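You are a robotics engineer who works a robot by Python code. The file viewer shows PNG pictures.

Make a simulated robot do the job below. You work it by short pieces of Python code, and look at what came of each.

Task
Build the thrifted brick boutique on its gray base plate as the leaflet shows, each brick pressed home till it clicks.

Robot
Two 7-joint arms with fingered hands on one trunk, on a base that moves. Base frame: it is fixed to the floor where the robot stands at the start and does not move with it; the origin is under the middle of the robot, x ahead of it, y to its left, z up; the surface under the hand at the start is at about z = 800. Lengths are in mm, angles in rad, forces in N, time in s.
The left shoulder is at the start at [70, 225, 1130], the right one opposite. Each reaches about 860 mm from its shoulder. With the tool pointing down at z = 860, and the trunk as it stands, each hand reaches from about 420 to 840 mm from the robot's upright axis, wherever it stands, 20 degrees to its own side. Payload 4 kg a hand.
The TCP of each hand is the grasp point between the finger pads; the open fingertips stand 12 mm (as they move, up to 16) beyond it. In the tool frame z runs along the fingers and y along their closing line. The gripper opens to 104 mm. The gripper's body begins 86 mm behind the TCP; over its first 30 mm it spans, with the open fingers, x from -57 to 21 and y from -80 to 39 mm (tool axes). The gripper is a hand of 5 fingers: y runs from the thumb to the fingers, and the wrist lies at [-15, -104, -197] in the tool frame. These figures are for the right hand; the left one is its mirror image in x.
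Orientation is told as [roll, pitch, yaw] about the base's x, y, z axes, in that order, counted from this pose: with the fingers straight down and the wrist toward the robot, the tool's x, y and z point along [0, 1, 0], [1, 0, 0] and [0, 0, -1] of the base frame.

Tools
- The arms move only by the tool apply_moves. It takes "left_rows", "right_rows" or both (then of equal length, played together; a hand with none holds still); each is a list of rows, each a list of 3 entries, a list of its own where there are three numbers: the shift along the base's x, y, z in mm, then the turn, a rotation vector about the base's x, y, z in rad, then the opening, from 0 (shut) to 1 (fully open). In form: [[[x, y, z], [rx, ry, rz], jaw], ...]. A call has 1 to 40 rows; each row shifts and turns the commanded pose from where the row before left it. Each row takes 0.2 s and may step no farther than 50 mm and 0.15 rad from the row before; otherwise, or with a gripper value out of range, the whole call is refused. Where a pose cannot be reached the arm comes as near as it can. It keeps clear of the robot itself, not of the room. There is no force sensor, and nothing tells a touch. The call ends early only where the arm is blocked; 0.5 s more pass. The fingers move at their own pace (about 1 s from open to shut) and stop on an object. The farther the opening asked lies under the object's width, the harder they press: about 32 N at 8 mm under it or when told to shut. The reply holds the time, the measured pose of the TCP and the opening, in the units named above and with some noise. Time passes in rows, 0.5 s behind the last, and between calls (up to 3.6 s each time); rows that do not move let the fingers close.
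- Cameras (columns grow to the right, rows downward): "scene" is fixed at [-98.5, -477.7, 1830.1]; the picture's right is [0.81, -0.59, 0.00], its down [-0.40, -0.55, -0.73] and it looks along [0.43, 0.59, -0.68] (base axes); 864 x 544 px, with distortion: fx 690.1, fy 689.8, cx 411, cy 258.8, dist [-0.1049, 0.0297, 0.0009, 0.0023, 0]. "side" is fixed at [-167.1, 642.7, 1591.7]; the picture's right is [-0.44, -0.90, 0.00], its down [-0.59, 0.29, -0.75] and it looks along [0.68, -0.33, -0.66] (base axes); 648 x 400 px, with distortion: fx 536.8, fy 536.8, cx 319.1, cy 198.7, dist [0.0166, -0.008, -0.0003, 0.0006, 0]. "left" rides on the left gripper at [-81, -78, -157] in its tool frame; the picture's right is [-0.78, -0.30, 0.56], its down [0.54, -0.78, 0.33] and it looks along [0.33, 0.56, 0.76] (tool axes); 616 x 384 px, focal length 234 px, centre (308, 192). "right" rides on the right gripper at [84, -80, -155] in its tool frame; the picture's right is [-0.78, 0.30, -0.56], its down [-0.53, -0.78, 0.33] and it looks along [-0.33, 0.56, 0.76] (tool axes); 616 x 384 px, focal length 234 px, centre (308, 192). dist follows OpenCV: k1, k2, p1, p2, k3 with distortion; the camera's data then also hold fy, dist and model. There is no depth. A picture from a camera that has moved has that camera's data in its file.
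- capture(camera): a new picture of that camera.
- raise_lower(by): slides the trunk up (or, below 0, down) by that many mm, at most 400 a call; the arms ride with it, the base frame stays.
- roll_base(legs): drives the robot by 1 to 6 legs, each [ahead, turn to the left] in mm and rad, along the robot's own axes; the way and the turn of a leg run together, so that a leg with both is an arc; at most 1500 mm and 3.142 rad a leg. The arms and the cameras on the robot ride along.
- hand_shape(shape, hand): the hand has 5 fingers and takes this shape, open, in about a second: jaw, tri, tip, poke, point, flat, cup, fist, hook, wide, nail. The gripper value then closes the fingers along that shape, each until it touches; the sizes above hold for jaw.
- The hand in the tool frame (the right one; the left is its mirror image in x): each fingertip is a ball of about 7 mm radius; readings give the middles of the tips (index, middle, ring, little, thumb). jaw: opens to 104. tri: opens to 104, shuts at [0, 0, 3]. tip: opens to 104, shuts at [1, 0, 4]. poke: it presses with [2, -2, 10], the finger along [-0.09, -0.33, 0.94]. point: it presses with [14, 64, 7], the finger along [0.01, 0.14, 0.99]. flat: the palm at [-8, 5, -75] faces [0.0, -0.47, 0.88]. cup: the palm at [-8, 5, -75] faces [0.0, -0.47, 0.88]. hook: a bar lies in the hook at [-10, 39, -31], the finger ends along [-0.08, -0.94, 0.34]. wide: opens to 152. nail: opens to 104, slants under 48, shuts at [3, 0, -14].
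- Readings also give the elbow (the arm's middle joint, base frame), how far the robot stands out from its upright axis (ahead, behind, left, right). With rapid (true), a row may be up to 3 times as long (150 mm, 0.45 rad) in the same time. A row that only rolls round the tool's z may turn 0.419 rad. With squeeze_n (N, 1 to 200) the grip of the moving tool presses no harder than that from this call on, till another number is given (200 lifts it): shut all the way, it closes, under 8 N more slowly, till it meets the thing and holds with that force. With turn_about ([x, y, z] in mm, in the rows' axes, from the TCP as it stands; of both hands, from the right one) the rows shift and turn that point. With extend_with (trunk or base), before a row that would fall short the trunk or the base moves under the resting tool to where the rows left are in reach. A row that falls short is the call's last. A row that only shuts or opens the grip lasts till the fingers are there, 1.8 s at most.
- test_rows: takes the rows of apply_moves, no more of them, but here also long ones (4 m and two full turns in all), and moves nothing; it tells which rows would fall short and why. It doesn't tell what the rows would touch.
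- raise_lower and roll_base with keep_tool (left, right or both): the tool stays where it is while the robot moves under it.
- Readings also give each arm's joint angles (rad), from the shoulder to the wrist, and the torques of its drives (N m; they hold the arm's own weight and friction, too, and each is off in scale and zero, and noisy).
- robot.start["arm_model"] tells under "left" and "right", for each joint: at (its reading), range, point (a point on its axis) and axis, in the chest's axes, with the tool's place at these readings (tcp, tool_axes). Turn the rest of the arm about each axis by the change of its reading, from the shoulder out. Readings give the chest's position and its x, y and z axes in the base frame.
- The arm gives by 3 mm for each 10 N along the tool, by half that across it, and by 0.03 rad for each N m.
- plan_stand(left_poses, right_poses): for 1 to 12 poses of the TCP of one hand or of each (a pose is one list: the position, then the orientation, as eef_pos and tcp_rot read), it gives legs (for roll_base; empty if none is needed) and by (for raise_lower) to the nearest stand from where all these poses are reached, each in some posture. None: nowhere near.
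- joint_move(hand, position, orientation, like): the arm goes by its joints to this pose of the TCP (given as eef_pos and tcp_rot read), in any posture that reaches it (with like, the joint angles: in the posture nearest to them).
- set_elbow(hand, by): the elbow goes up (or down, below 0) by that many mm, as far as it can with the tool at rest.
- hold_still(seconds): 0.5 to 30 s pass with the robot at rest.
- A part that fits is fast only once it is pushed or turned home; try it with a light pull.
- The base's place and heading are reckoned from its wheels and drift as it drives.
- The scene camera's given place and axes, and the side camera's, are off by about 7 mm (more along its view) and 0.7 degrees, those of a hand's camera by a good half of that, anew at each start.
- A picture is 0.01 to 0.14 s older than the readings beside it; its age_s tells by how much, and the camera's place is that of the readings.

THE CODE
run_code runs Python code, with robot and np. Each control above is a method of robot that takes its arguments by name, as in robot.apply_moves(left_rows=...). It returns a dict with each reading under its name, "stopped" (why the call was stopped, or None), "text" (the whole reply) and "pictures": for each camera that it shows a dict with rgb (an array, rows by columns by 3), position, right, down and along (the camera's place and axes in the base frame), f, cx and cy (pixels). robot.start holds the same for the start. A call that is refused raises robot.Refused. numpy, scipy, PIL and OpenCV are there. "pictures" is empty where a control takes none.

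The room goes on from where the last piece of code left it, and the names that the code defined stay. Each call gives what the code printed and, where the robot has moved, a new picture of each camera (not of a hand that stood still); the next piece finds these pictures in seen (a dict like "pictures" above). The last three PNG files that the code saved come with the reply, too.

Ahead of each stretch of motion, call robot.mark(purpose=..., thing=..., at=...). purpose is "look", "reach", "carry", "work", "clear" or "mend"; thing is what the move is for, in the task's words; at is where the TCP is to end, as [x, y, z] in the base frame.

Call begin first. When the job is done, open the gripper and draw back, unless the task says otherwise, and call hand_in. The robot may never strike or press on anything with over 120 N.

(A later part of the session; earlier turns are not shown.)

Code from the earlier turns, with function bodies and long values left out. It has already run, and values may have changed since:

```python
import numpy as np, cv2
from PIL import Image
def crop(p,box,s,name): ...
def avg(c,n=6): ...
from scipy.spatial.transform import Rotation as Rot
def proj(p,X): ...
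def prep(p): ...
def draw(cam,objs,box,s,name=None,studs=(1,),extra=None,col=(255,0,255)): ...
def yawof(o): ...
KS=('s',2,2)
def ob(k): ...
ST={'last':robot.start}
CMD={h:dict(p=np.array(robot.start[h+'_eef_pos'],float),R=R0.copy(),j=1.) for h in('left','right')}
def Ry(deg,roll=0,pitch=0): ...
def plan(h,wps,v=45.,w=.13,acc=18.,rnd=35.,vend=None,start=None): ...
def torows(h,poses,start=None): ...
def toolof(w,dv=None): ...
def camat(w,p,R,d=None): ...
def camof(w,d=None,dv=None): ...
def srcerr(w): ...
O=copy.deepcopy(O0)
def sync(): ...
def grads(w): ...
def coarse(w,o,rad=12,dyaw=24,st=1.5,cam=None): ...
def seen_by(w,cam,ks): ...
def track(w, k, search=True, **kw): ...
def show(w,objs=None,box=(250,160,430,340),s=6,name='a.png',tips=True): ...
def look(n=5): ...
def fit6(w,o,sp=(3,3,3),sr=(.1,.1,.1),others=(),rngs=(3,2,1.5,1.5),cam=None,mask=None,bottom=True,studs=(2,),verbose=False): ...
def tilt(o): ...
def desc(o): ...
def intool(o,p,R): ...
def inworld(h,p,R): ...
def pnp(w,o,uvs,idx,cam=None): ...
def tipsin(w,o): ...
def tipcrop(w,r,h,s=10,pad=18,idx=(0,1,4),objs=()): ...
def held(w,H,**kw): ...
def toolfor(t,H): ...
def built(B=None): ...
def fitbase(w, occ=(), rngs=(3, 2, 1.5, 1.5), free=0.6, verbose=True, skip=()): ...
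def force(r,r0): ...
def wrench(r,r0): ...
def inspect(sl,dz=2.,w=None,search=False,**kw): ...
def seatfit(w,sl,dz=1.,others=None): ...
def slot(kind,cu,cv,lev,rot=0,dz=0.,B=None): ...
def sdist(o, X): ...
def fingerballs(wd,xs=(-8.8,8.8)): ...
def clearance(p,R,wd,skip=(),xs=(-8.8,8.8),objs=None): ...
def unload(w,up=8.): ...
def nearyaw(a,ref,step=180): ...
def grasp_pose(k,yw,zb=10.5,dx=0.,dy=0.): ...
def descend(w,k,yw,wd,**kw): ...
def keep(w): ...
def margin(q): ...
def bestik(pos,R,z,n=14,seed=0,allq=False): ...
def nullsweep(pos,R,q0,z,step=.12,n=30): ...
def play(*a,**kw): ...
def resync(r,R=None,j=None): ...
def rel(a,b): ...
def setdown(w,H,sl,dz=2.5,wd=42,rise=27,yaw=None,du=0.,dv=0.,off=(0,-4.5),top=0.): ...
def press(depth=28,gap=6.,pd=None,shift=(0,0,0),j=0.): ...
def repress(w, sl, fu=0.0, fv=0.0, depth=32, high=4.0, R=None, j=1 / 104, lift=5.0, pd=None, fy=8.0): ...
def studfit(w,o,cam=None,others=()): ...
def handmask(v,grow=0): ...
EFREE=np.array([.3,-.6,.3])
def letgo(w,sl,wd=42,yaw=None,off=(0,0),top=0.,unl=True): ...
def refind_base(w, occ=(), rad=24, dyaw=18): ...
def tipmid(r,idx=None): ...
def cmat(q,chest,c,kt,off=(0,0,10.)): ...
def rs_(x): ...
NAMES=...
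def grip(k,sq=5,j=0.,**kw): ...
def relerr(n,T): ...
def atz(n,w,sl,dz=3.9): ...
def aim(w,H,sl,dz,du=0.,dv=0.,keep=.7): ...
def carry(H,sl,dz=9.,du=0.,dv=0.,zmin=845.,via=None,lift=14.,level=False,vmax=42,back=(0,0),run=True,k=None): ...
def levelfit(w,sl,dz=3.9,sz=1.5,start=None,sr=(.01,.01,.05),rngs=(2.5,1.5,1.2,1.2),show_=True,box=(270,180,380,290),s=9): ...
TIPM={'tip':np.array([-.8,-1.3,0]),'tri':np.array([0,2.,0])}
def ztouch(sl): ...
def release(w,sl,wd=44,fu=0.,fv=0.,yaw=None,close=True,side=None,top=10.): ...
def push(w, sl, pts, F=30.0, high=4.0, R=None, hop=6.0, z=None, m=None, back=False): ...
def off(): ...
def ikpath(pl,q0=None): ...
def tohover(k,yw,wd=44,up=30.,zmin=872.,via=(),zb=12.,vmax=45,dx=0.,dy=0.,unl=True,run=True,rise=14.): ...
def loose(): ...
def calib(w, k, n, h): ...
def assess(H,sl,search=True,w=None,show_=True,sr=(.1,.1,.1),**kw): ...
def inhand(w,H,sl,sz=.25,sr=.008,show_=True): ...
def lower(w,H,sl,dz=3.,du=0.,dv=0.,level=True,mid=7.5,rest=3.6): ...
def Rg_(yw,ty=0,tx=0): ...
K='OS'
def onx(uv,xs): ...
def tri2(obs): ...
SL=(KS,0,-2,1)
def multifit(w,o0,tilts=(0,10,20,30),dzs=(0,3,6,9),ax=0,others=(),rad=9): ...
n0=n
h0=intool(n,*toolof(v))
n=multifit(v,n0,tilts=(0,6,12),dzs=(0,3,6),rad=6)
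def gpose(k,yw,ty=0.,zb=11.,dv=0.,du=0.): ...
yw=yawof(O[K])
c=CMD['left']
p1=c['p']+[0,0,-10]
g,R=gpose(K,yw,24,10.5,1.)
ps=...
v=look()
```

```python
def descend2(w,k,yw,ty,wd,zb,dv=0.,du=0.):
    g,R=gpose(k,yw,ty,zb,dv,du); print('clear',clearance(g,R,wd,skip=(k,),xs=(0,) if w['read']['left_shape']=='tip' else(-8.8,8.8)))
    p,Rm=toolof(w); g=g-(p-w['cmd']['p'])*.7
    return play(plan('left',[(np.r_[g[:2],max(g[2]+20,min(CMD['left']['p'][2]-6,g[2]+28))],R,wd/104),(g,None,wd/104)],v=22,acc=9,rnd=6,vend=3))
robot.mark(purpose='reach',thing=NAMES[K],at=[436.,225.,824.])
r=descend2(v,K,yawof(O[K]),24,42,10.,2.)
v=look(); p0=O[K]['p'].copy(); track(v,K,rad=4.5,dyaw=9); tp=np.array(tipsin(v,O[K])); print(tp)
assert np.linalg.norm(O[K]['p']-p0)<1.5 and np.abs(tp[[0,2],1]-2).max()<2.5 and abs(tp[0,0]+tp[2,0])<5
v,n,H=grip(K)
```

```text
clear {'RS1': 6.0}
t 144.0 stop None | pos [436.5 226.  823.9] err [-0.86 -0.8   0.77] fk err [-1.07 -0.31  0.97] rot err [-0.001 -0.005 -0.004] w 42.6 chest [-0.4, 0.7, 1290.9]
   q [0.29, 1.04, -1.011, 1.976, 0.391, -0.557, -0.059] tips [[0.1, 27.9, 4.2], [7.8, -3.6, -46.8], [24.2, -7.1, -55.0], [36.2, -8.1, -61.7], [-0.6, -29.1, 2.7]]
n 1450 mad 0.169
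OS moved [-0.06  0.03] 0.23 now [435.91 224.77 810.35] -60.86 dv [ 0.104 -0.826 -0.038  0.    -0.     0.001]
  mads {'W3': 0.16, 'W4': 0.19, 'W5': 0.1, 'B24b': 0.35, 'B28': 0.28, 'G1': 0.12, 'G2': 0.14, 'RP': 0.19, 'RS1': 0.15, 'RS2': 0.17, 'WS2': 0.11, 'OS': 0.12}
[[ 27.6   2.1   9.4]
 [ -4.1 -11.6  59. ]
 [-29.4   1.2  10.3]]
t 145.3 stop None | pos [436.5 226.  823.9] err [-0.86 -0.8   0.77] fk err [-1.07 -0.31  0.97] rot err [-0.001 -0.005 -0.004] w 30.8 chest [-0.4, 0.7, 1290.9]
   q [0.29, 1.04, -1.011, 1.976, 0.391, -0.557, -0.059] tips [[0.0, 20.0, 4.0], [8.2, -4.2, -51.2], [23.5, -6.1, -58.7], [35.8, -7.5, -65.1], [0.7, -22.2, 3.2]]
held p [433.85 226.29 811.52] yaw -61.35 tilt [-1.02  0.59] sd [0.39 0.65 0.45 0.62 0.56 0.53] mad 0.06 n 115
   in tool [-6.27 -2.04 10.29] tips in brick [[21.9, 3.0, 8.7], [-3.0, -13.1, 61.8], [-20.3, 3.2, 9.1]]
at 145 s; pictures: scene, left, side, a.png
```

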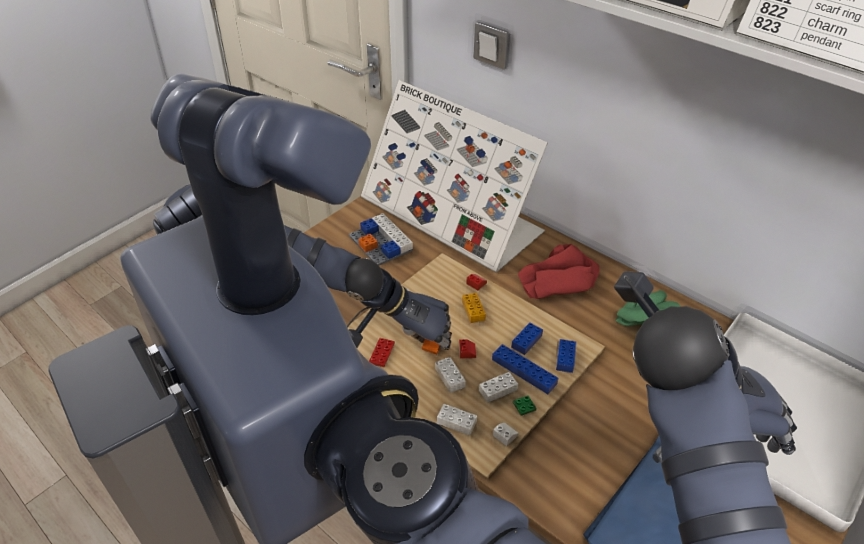

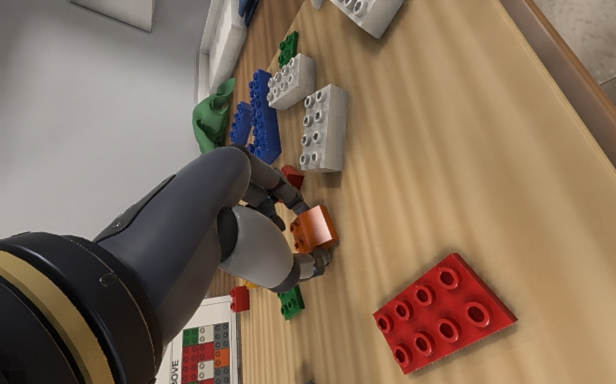

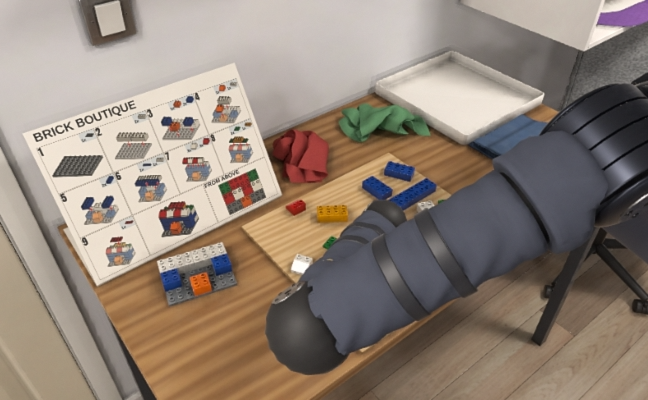

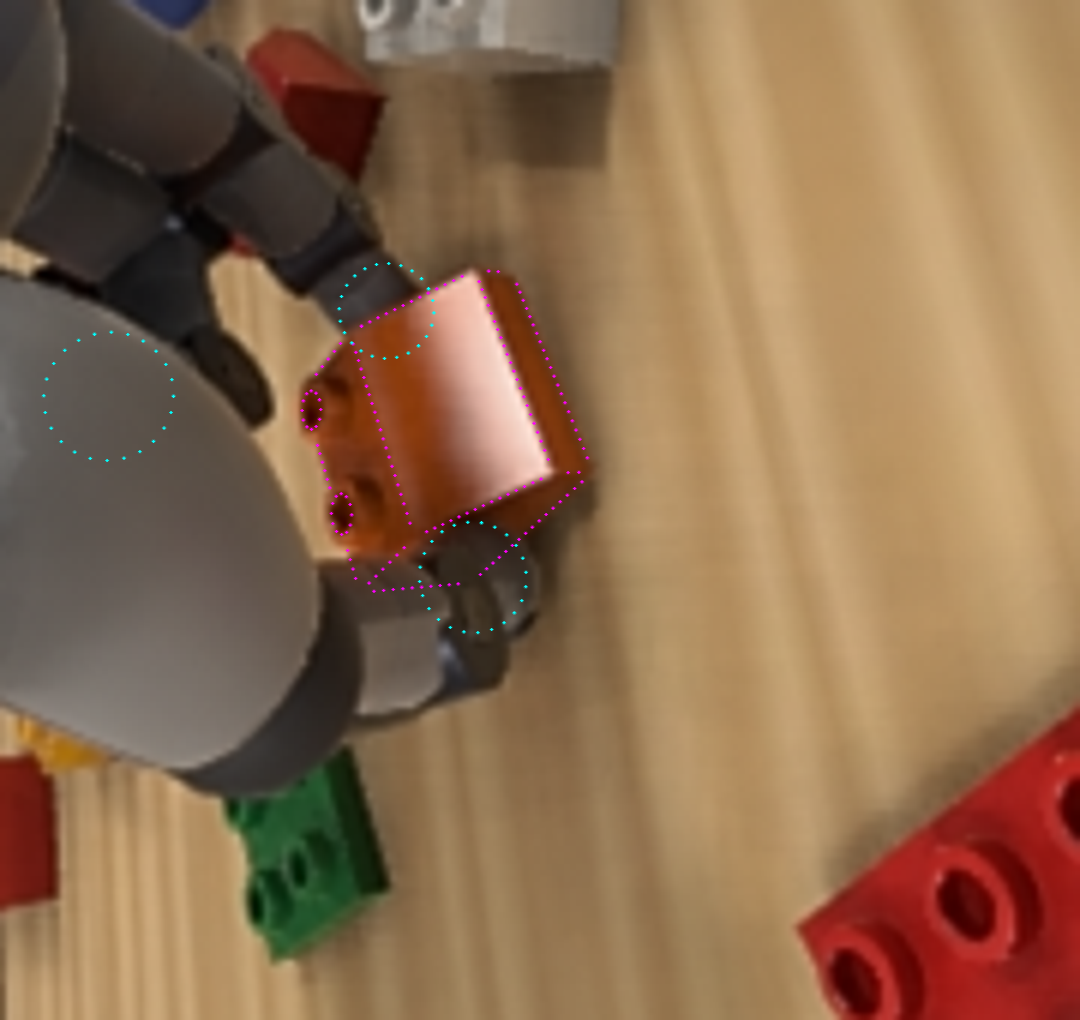

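```python
H=calib(v,K,n,H); HT=H; dv0=v['dv'].copy()
robot.mark(purpose='carry',thing=NAMES[K],at=[float(a) for a in slot(*SL)['p']+[0,0,14]])
c=CMD['left']; r=play(plan('left',[(c['p']+[0,0,16],None,None)],v=8,acc=4,vend=6))
v=look(); v['dv']=dv0; n,h=held(v,HT); show(v,[n],box=(240,160,400,320),s=6)
```

```text
n 1444 mad 0.172
OS moved [ 1.94 -0.05] -0.28 now [435.8  226.25 810.35] -61.63 dv [ 0.093 -0.801 -0.032  0.     0.     0.001]
  mads {'W3': 0.17, 'W4': 0.2, 'W5': 0.1, 'B24b': 0.36, 'B28': 0.23, 'G1': 0.13, 'G2': 0.13, 'RP': 0.19, 'RS1': 0.06, 'RS2': 0.17, 'WS2': 0.15, 'OS': 0.17}
in tool [-5.22 -1.04 12.05] bias [1.19 1.16 2.03]
t 146.5 stop None | pos [435.3 226.6 839.4] err [-2.06 -0.2   0.27] fk err [-1.57 -0.54  1.16] rot err [-0.001 -0.005 -0.004] w 30.7 chest [-0.4, 0.7, 1290.9]
   q [0.304, 1.065, -1.002, 2.023, 0.414, -0.59, -0.054] tips [[1.0, 19.4, 4.4], [7.2, -4.3, -57.2], [24.7, -4.8, -62.7], [37.5, -6.5, -69.1], [0.7, -22.2, 3.2]]
held p [434.11 225.55 826.86] yaw -61.34 tilt [-0.64  0.46] sd [0.41 0.63 0.45 0.62 0.58 0.55] mad 0.07 n 110
   in tool [-5.8  -1.64 10.93] tips in brick [[20.9, 3.5, 9.0], [-3.3, -16.8, 67.3], [-20.7, 2.6, 9.5]]
at 147 s; pictures: scene, left, side, a.png
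```

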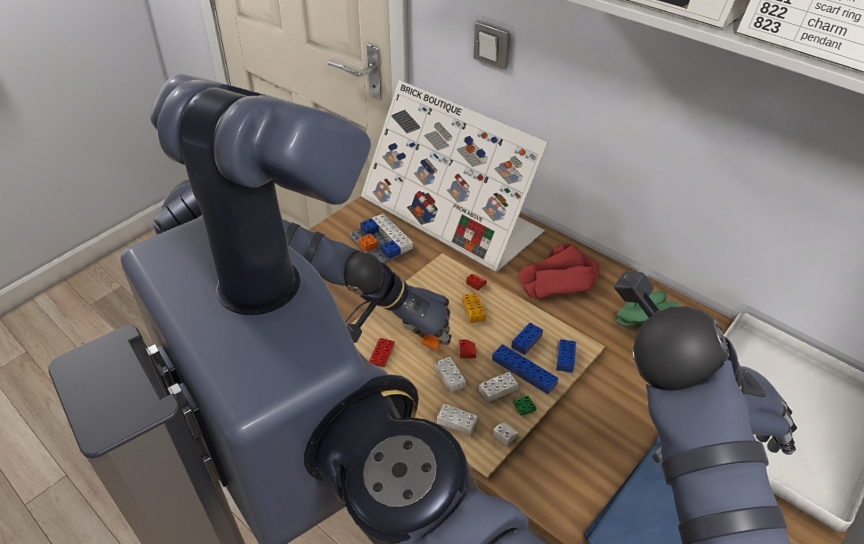

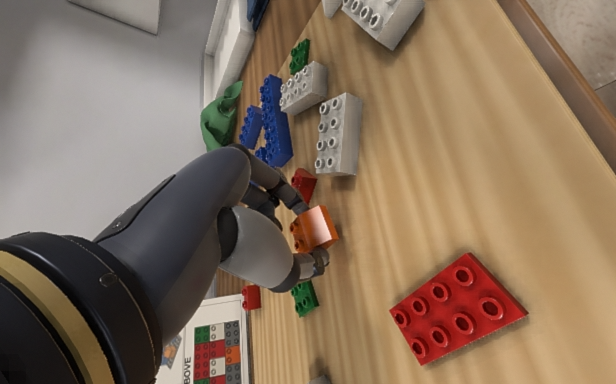

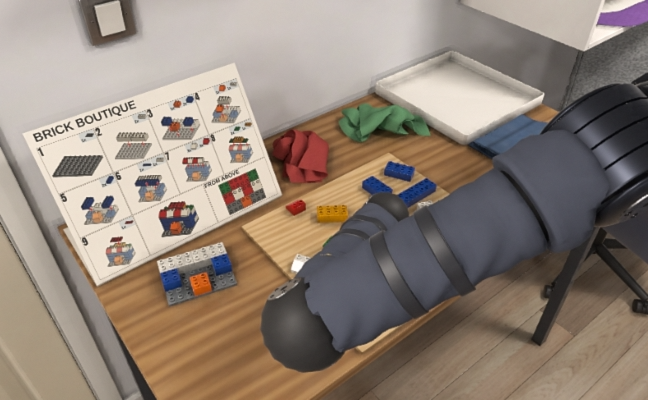

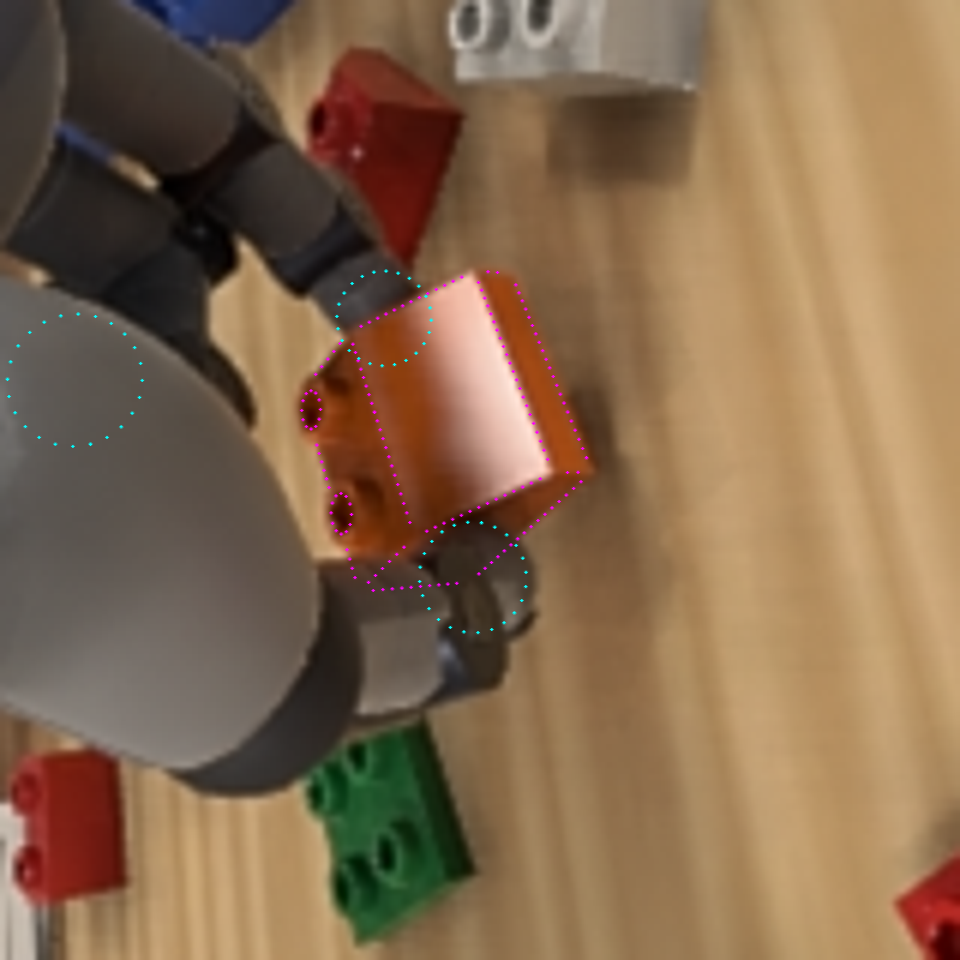

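```python
r=carry(HT,SL,dz=11,zmin=852,lift=0.); rfree=r
v=look(); n,H=inhand(v,HT,SL)
```

```text
rows 14 yaw [ 24.2  -0.2 -92.7] every row is in reach
left fingertips at the last pose, as now bent (base frame): [[500.0, 533.0, 848.0], [484.0, 557.0, 907.0], [497.0, 558.0, 919.0], [505.0, 559.0, 930.0], [502.0, 575.0, 849.0]]
t 149.9 stop None | pos [499.9 551.5 851.9] err [-0.37 -2.54  1.09] fk err [-1.29 -0.02  1.78] rot err [-0.    -0.001  0.005] w 30.5 chest [-0.4, 1.2, 1292.9]
   q [0.717, 1.016, -0.904, 0.592, 2.196, -1.344, -2.548] tips [[1.0, 19.4, 4.4], [7.2, -4.3, -57.2], [24.7, -4.8, -62.7], [37.5, -6.5, -69.1], [-1.0, -21.8, 2.8]]
base moved [-0.    1.13] 0.23 dv [ 0.003 -0.784 -0.719 -0.     0.    -0.001] mads {'base': (215, 0.16), 'W1': (15, 0.25), 'W2': (119, 0.17), 'O22': (62, 0.5), 'B22a': (6, 0.48), 'B22b': (112, 0.17)}
held p [498.39 553.   838.34] yaw -93.62 tilt [-0.28  0.04] sd [0.25 0.33 0.23 0.4  0.4  0.56] mad 0.41 n 104 in tool [-5.75 -1.41 11.78]
   off slot, plate axes (u,v,z) [ 2.55 -2.27 11.36] turn [-0.28  0.04 -0.68]
at 150 s; pictures: scene, left, side, a.png
```

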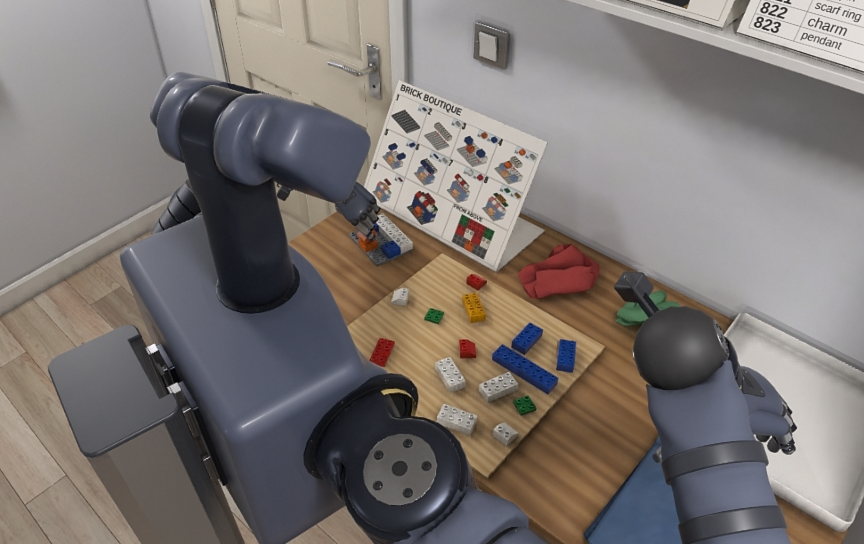

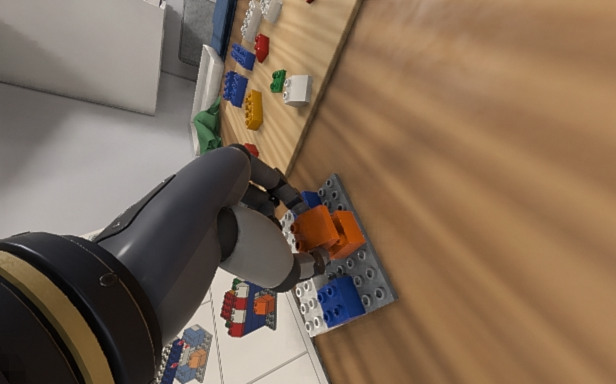

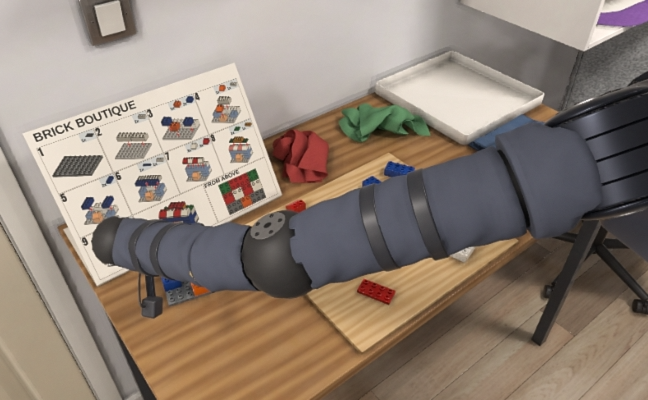

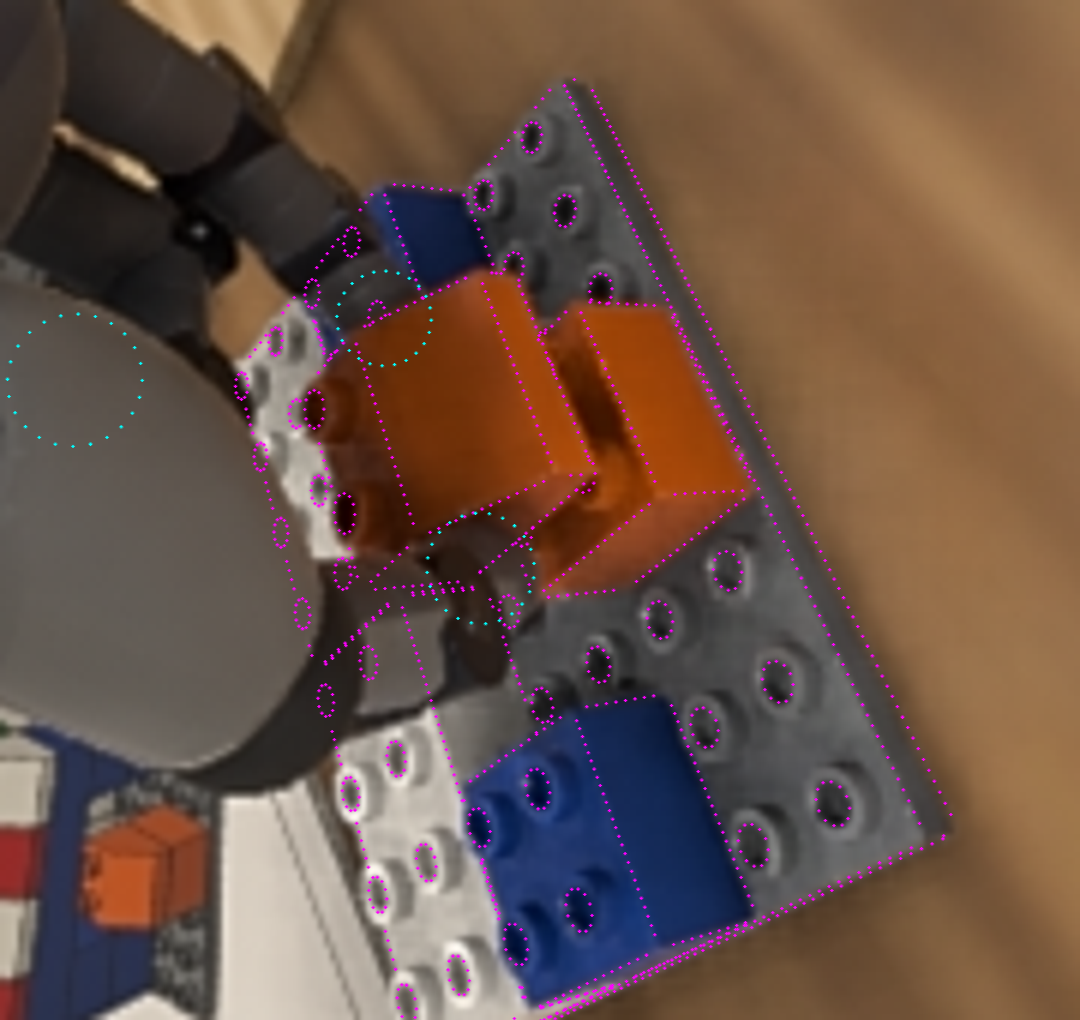

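```python
Hm=dict(kind=KS,p=(H['p']+HT['p'])/2,R=Rot.from_matrix([H['R'],HT['R']]).mean().as_matrix())
v,n,H2=lower(v,Hm,SL,dz=2.8,level=False,mid=8); print(studfit(v,slot(*SL,dz=3.6),others=built()))
```

```text
t 150.7 stop None | pos [501.6 555.5 843.4] err [-0.76 -1.19  1.14] fk err [-1.33 -0.16  2.36] rot err [ 0.001  0.002 -0.001] w 30.5 chest [-0.6, 1.3, 1292.9]
   q [0.744, 0.972, -0.906, 0.501, 2.18, -1.368, -2.588] tips [[-0.3, 20.1, 2.1], [7.2, -4.3, -57.2], [24.7, -4.8, -62.7], [37.5, -6.5, -69.1], [-1.0, -21.8, 2.8]]
force [0.  0.5 1.1]
base moved [-0.04  0.84] -0.09 dv [ 0.028 -0.581 -0.328  0.001 -0.001 -0.   ] mads {'base': (217, 0.13), 'W1': (1, 0.27), 'W2': (103, 0.14), 'O22': (37, 0.49), 'B22a': (15, 0.24), 'B22b': (114, 0.22)}
level fit p [498.56 557.26 831.53] yaw -93.32 tilt [-0.13 -0.15] sd [0.39 0.56 0.45 0.47 0.45 0.57] mad 0.20 n 110
   off slot, plate axes (u,v,z) [-0.81 -2.23  4.55] turn [-0.13 -0.15 -0.29]
   if it rests at 3.6 : [-0.12 -1.02  3.6 ]
in tool [-6.64 -2.03 10.04]
{}
at 151 s; pictures: scene, left, side, a.png
```

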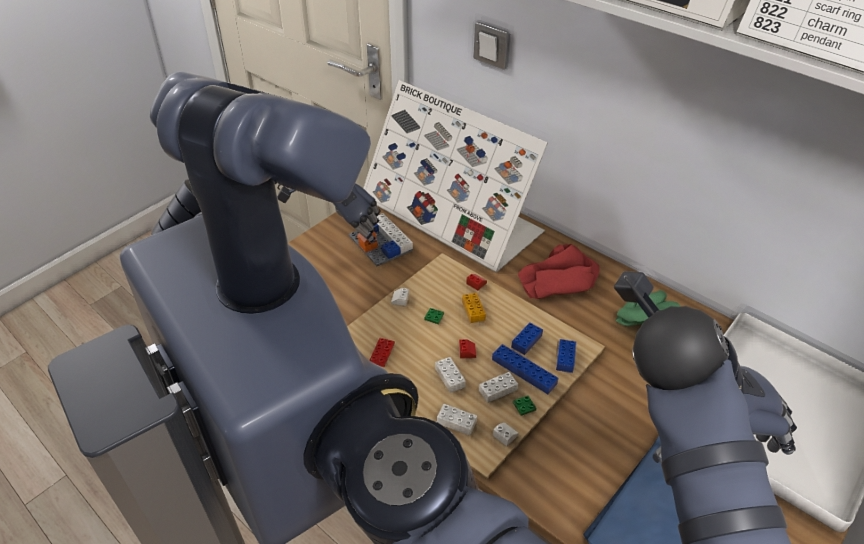

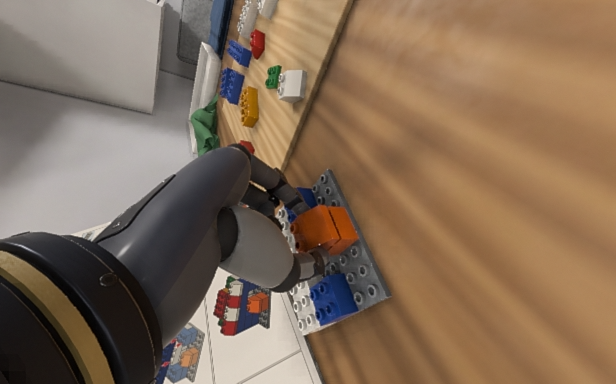

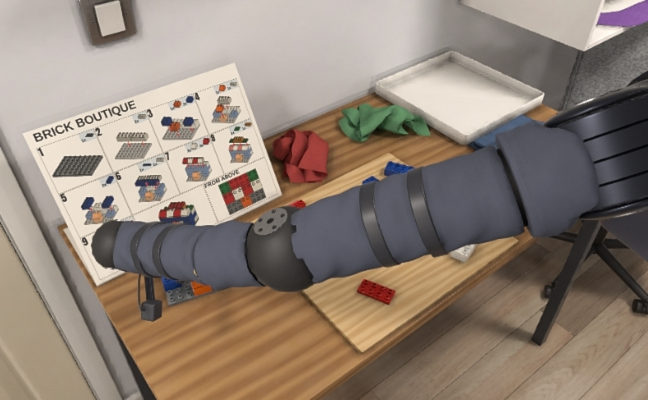

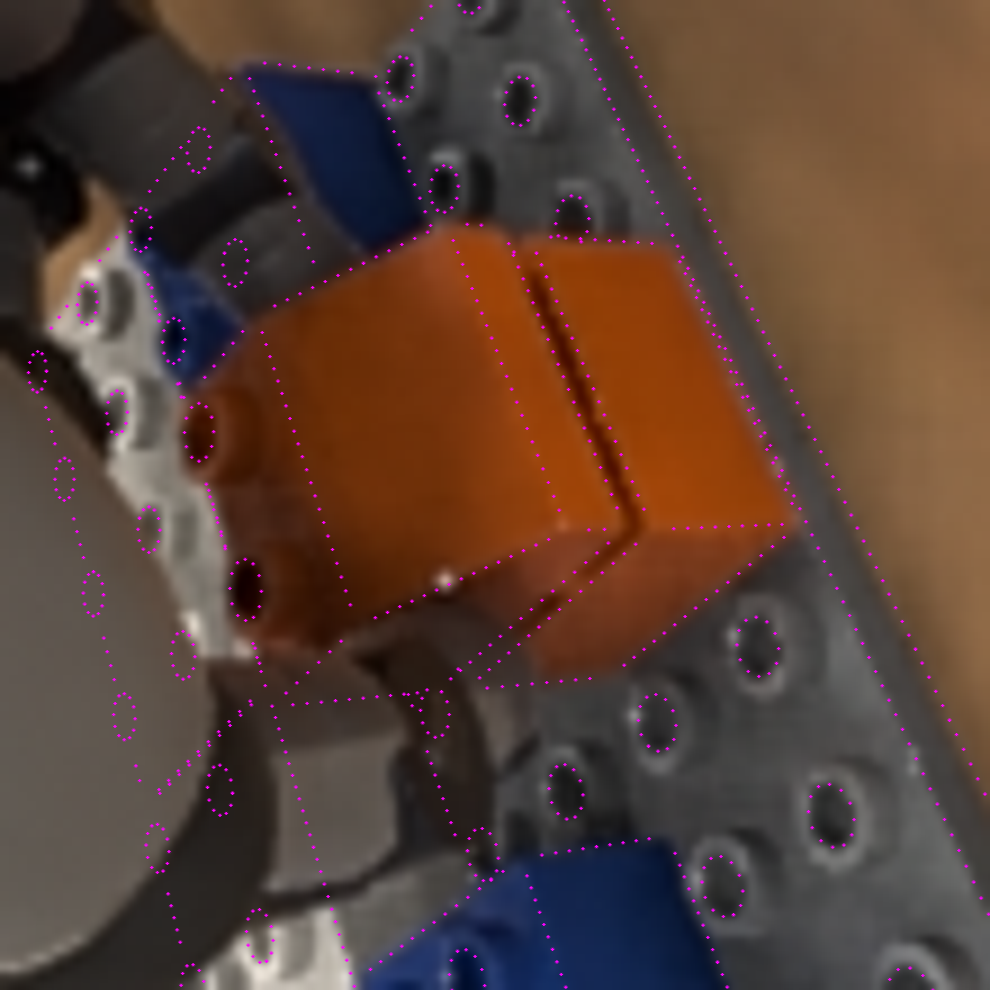

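```python
s_=avg('scene',12); s_['name']='scene'; prep(s_); cs=camof(s_)
uv=proj(cs,slot(*SL)['p'])[0]; box=(int(uv[0])-22,int(uv[1])-22,int(uv[0])+22,int(uv[1])+22)
a=np.array(crop(s_,box,12,'a.png')); b=draw(cs,[slot(*SL,dz=3.6),O['base']]+built(),box,12,studs=())
Image.fromarray(np.hstack([a,b])).save('a.png')
```

```text
at 151 s; pictures: a.png
```

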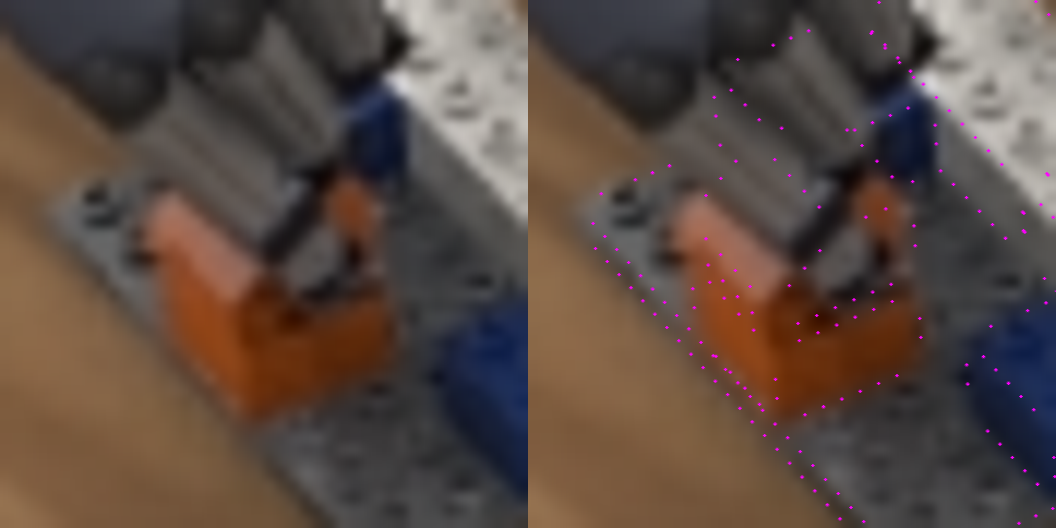

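```python
c=CMD['left']; g,Rg=c['p'],c['R']; T=slot(*SL); Rp=Ry(yawof(O['base'])+90)
q=T['p']+O['base']['R']@[0,4.5,0]-Rp@TIPM['tri']-EFREE*.5; q[2]=ztouch(SL)+11
robot.mark(purpose='work',thing=NAMES[K],at=[float(q[0]),float(q[1]),float(ztouch(SL))])
ps=[(g,Rg,44/104)]+plan('left',[(np.r_[g[:2],q[2]+2],None,None),(q+[0,0,2],Rp,None)],v=20,acc=10,w=.145,rnd=8,vend=8,start=dict(p=g,R=Rg,j=44/104))
print(len(ps),ikpath(ps),robot.test_rows(left_rows=torows('left',ps))['text'][:100])
r=play(ps)
v=look(); fitbase(v,[slot(*SL,dz=3.6)]); n=levelfit(v,SL,3.6); print(studfit(v,slot(*SL,dz=3.6),others=built()))
```

```text
16 (True, np.float64(0.4), array([ 0.75,  1.35, -1.28,  1.31,  1.71, -0.39, -0.24])) every row is in reach
left fingertips at the last pose, as now bent (base frame): [[523.0, 555.0, 87
t 155.1 stop None | pos [502.9 556.1 873.7] err [-0.19 -0.39  0.31] fk err [ 1.84 -0.15  0.04] rot err [-0.003 -0.002  0.006] w 44.4 chest [1.2, 0.4, 1289.6]
   q [0.785, 1.36, -1.321, 1.326, 1.695, -0.386, -0.215] tips [[-0.1, 29.1, 4.0], [9.6, -4.0, -47.3], [24.8, -6.6, -54.9], [35.4, -7.3, -61.5], [0.0, -30.1, 2.7]]
base moved [-0.18 -0.48] 0.15 dv [0.126 0.334 0.772 0.001 0.001 0.   ] mads {'base': (171, 0.17), 'W1': (180, 0.22), 'W2': (57, 0.16), 'O22': (31, 0.28), 'B22a': (109, 0.15), 'B22b': (49, 0.17)}
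level fit p [499.35 556.19 831.83] yaw -91.88 tilt [ 0. -0.] sd [0.28 0.31 0.62 0.51 0.41 0.4 ] mad 0.13 n 144
   off slot, plate axes (u,v,z) [-0.37 -1.23  4.85] turn [ 0.   -0.    1.01]
   if it rests at 3.6 : [-0.91 -0.7   3.6 ]
{(-1, 1): [-1.07, -1.24], (1, 1): [-1.01, -1.11]}
at 155 s; pictures: scene, left, side, a.png
```

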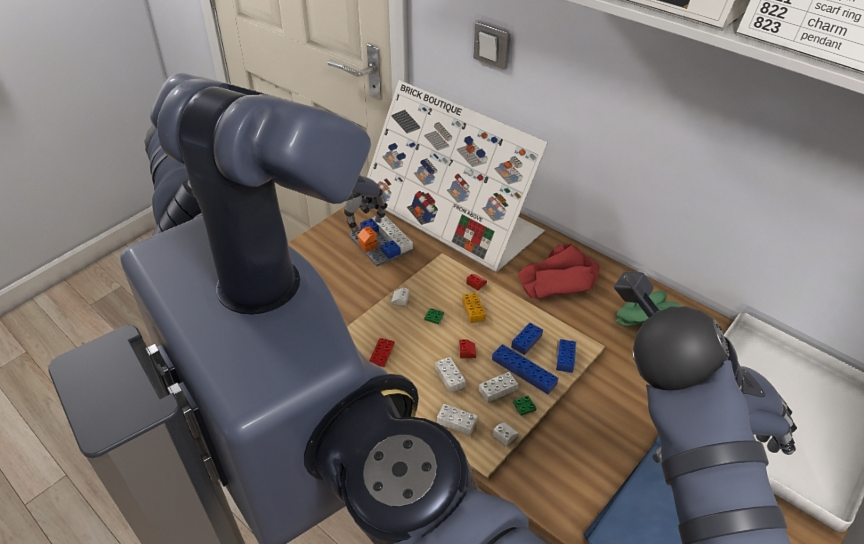

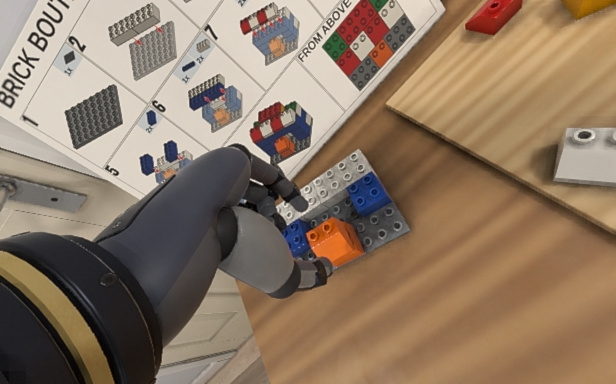

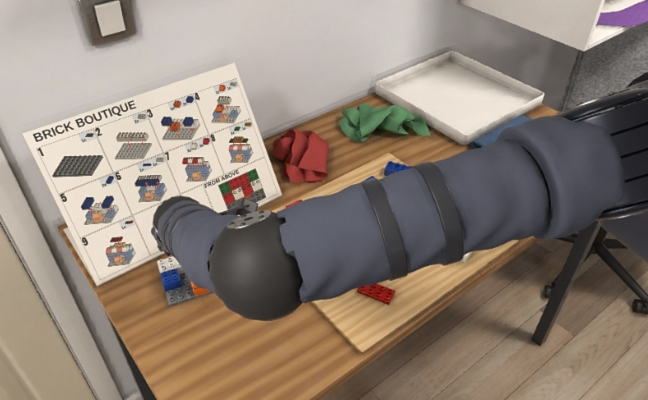

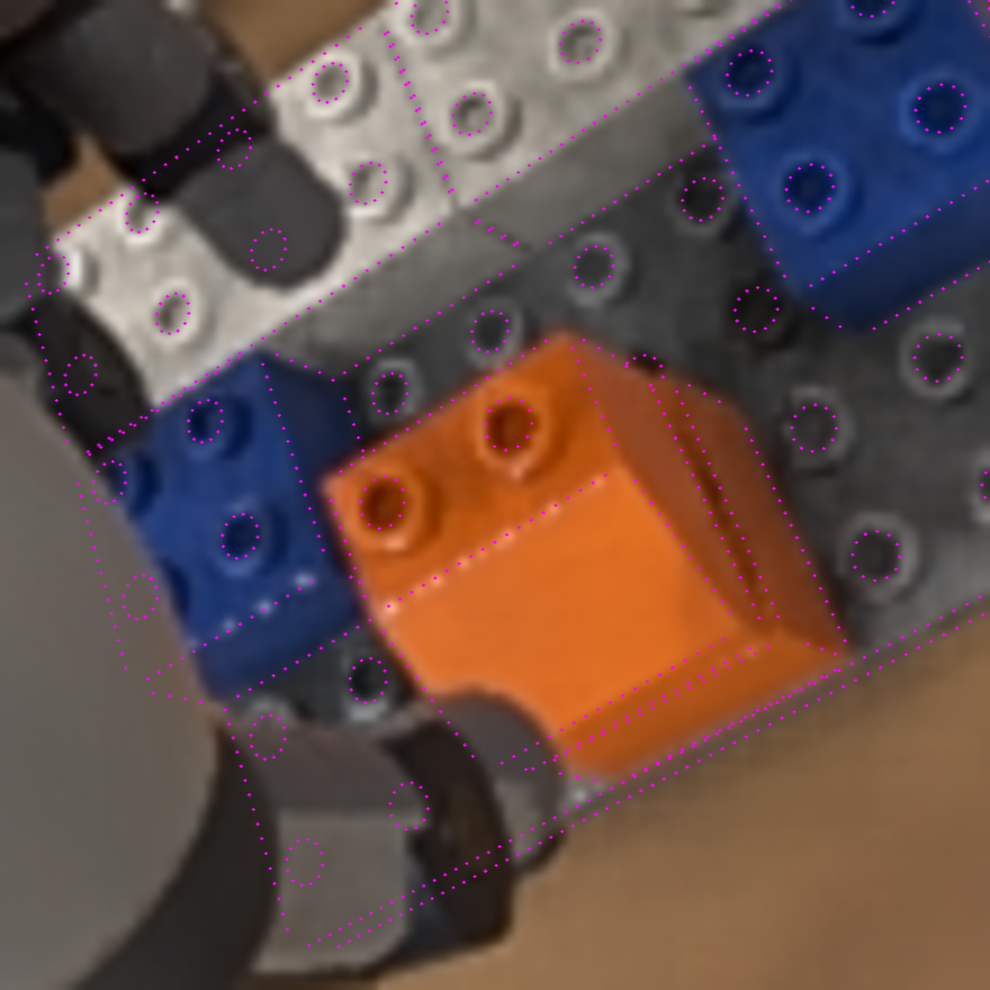

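```python
r=robot.hand_shape(shape='tri',hand='left'); ST['last']=r; CMD['left']['j']=1.
c=CMD['left']; r=play([(c['p'],c['R'],0.)],squeeze_n=5); rfree=r
v=look(); fitbase(v,[slot(*SL,dz=4)]); show(v,[slot(*SL,dz=4),O['base']]+built(),box=(240,160,400,320),s=6); print(tipsin(v,slot(*SL)))
```

```text
t 160.1 stop None | pos [502.7 555.9 873.5] err [-0.39 -0.59  0.11] fk err [ 1.73 -0.09  0.25] rot err [-0.003  0.     0.004] w 0.0 chest [1.0, 0.5, 1289.6]
   q [0.784, 1.36, -1.319, 1.326, 1.696, -0.387, -0.218] tips [[-9.1, 4.2, 4.0], [9.2, 3.0, 4.5], [24.8, -6.6, -54.9], [35.4, -7.3, -61.5], [0.3, -6.8, 2.9]]
base moved [-0.01 -0.1 ] -0.02 dv [0.005 0.067 0.726 0.001 0.001 0.   ] mads {'base': (195, 0.12), 'W1': (178, 0.2), 'W2': (11, 0.68), 'O22': (34, 0.3), 'B22a': (109, 0.14)}
[[9.1, 7.1, 43.3], [-9.2, 5.8, 42.8], [-0.3, -4.0, 44.4]]
at 160 s; pictures: scene, left, side, a.png
```

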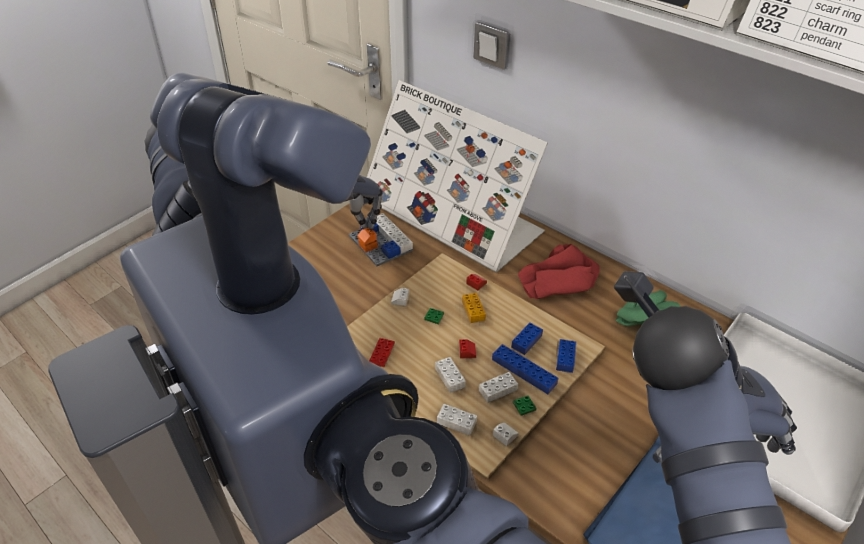

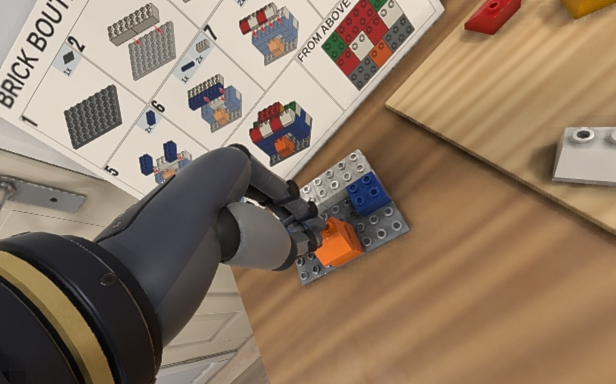

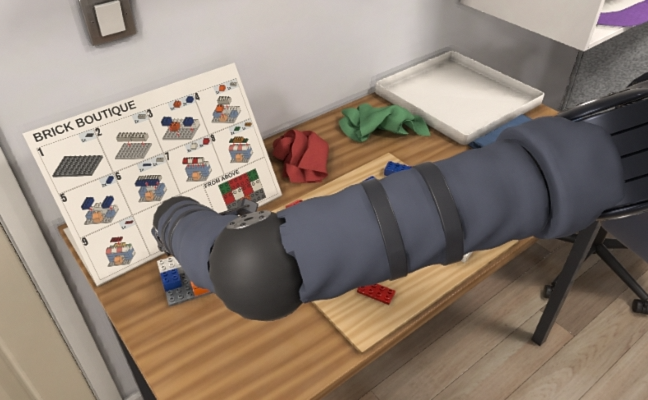

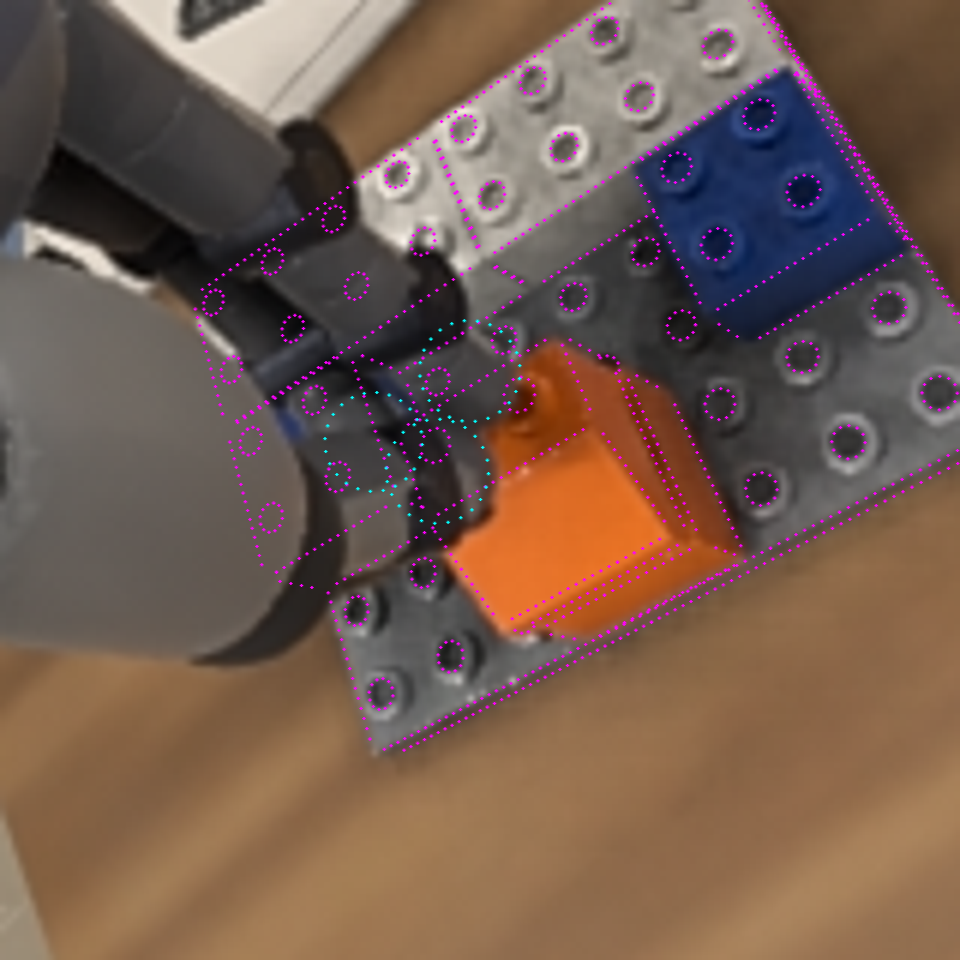

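```python
B=O['base']['R']; c=CMD['left']; q0=c['p']+B@[-.6,-2.9,0]; qt=q0+[0,0,-8.8]; q1=qt+B@[.6,.3,-4.5]
r=play(plan('left',[(q0+[0,0,-4],None,None),(qt,None,None),(q1,None,None)],v=4,acc=4,rnd=1,vend=2.5)); print(force(r,rfree).round(1))
v=look(); fitbase(v,[slot(*SL,dz=3.6)]); n=levelfit(v,SL,3.6,sr=(.05,.05,.05)); print(tipsin(v,slot(*SL)))
```

```text
t 161.7 stop None | pos [502.2 554.1 864.8] err [ 1.71 -2.53  4.71] fk err [ 0.53 -1.14  4.8 ] rot err [-0.003 -0.005  0.005] w 0.0 chest [-0.4, -0.2, 1291.7]
   q [0.759, 1.347, -1.318, 1.309, 1.723, -0.361, -0.248] tips [[-7.7, 1.5, 4.0], [8.7, 2.5, 4.5], [25.1, -5.1, -64.2], [36.4, -5.6, -69.2], [0.1, -5.7, 2.4]]
[-0.7 -1.6  7. ]
base moved [ 0.01 -0.24] -0.01 dv [-0.01   0.164 -0.085  0.001  0.     0.   ] mads {'base': (191, 0.15), 'W1': (171, 0.21), 'W2': (7, 0.39), 'O22': (36, 0.26), 'B22a': (110, 0.16)}
level fit p [499.15 555.92 831.18] yaw -91.56 tilt [-1.26 -0.82] sd [0.36 0.4  0.91 1.38 0.64 0.46] mad 0.09 n 92
   off slot, plate axes (u,v,z) [-0.4  -1.44  4.2 ] turn [-1.25 -0.83  1.35]
   if it rests at 3.6 : [-0.68 -1.16  3.6 ]
[[8.2, 2.6, 33.8], [-8.2, 3.6, 33.3], [0.4, -4.6, 35.4]]
at 162 s; pictures: scene, left, side, a.png
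```

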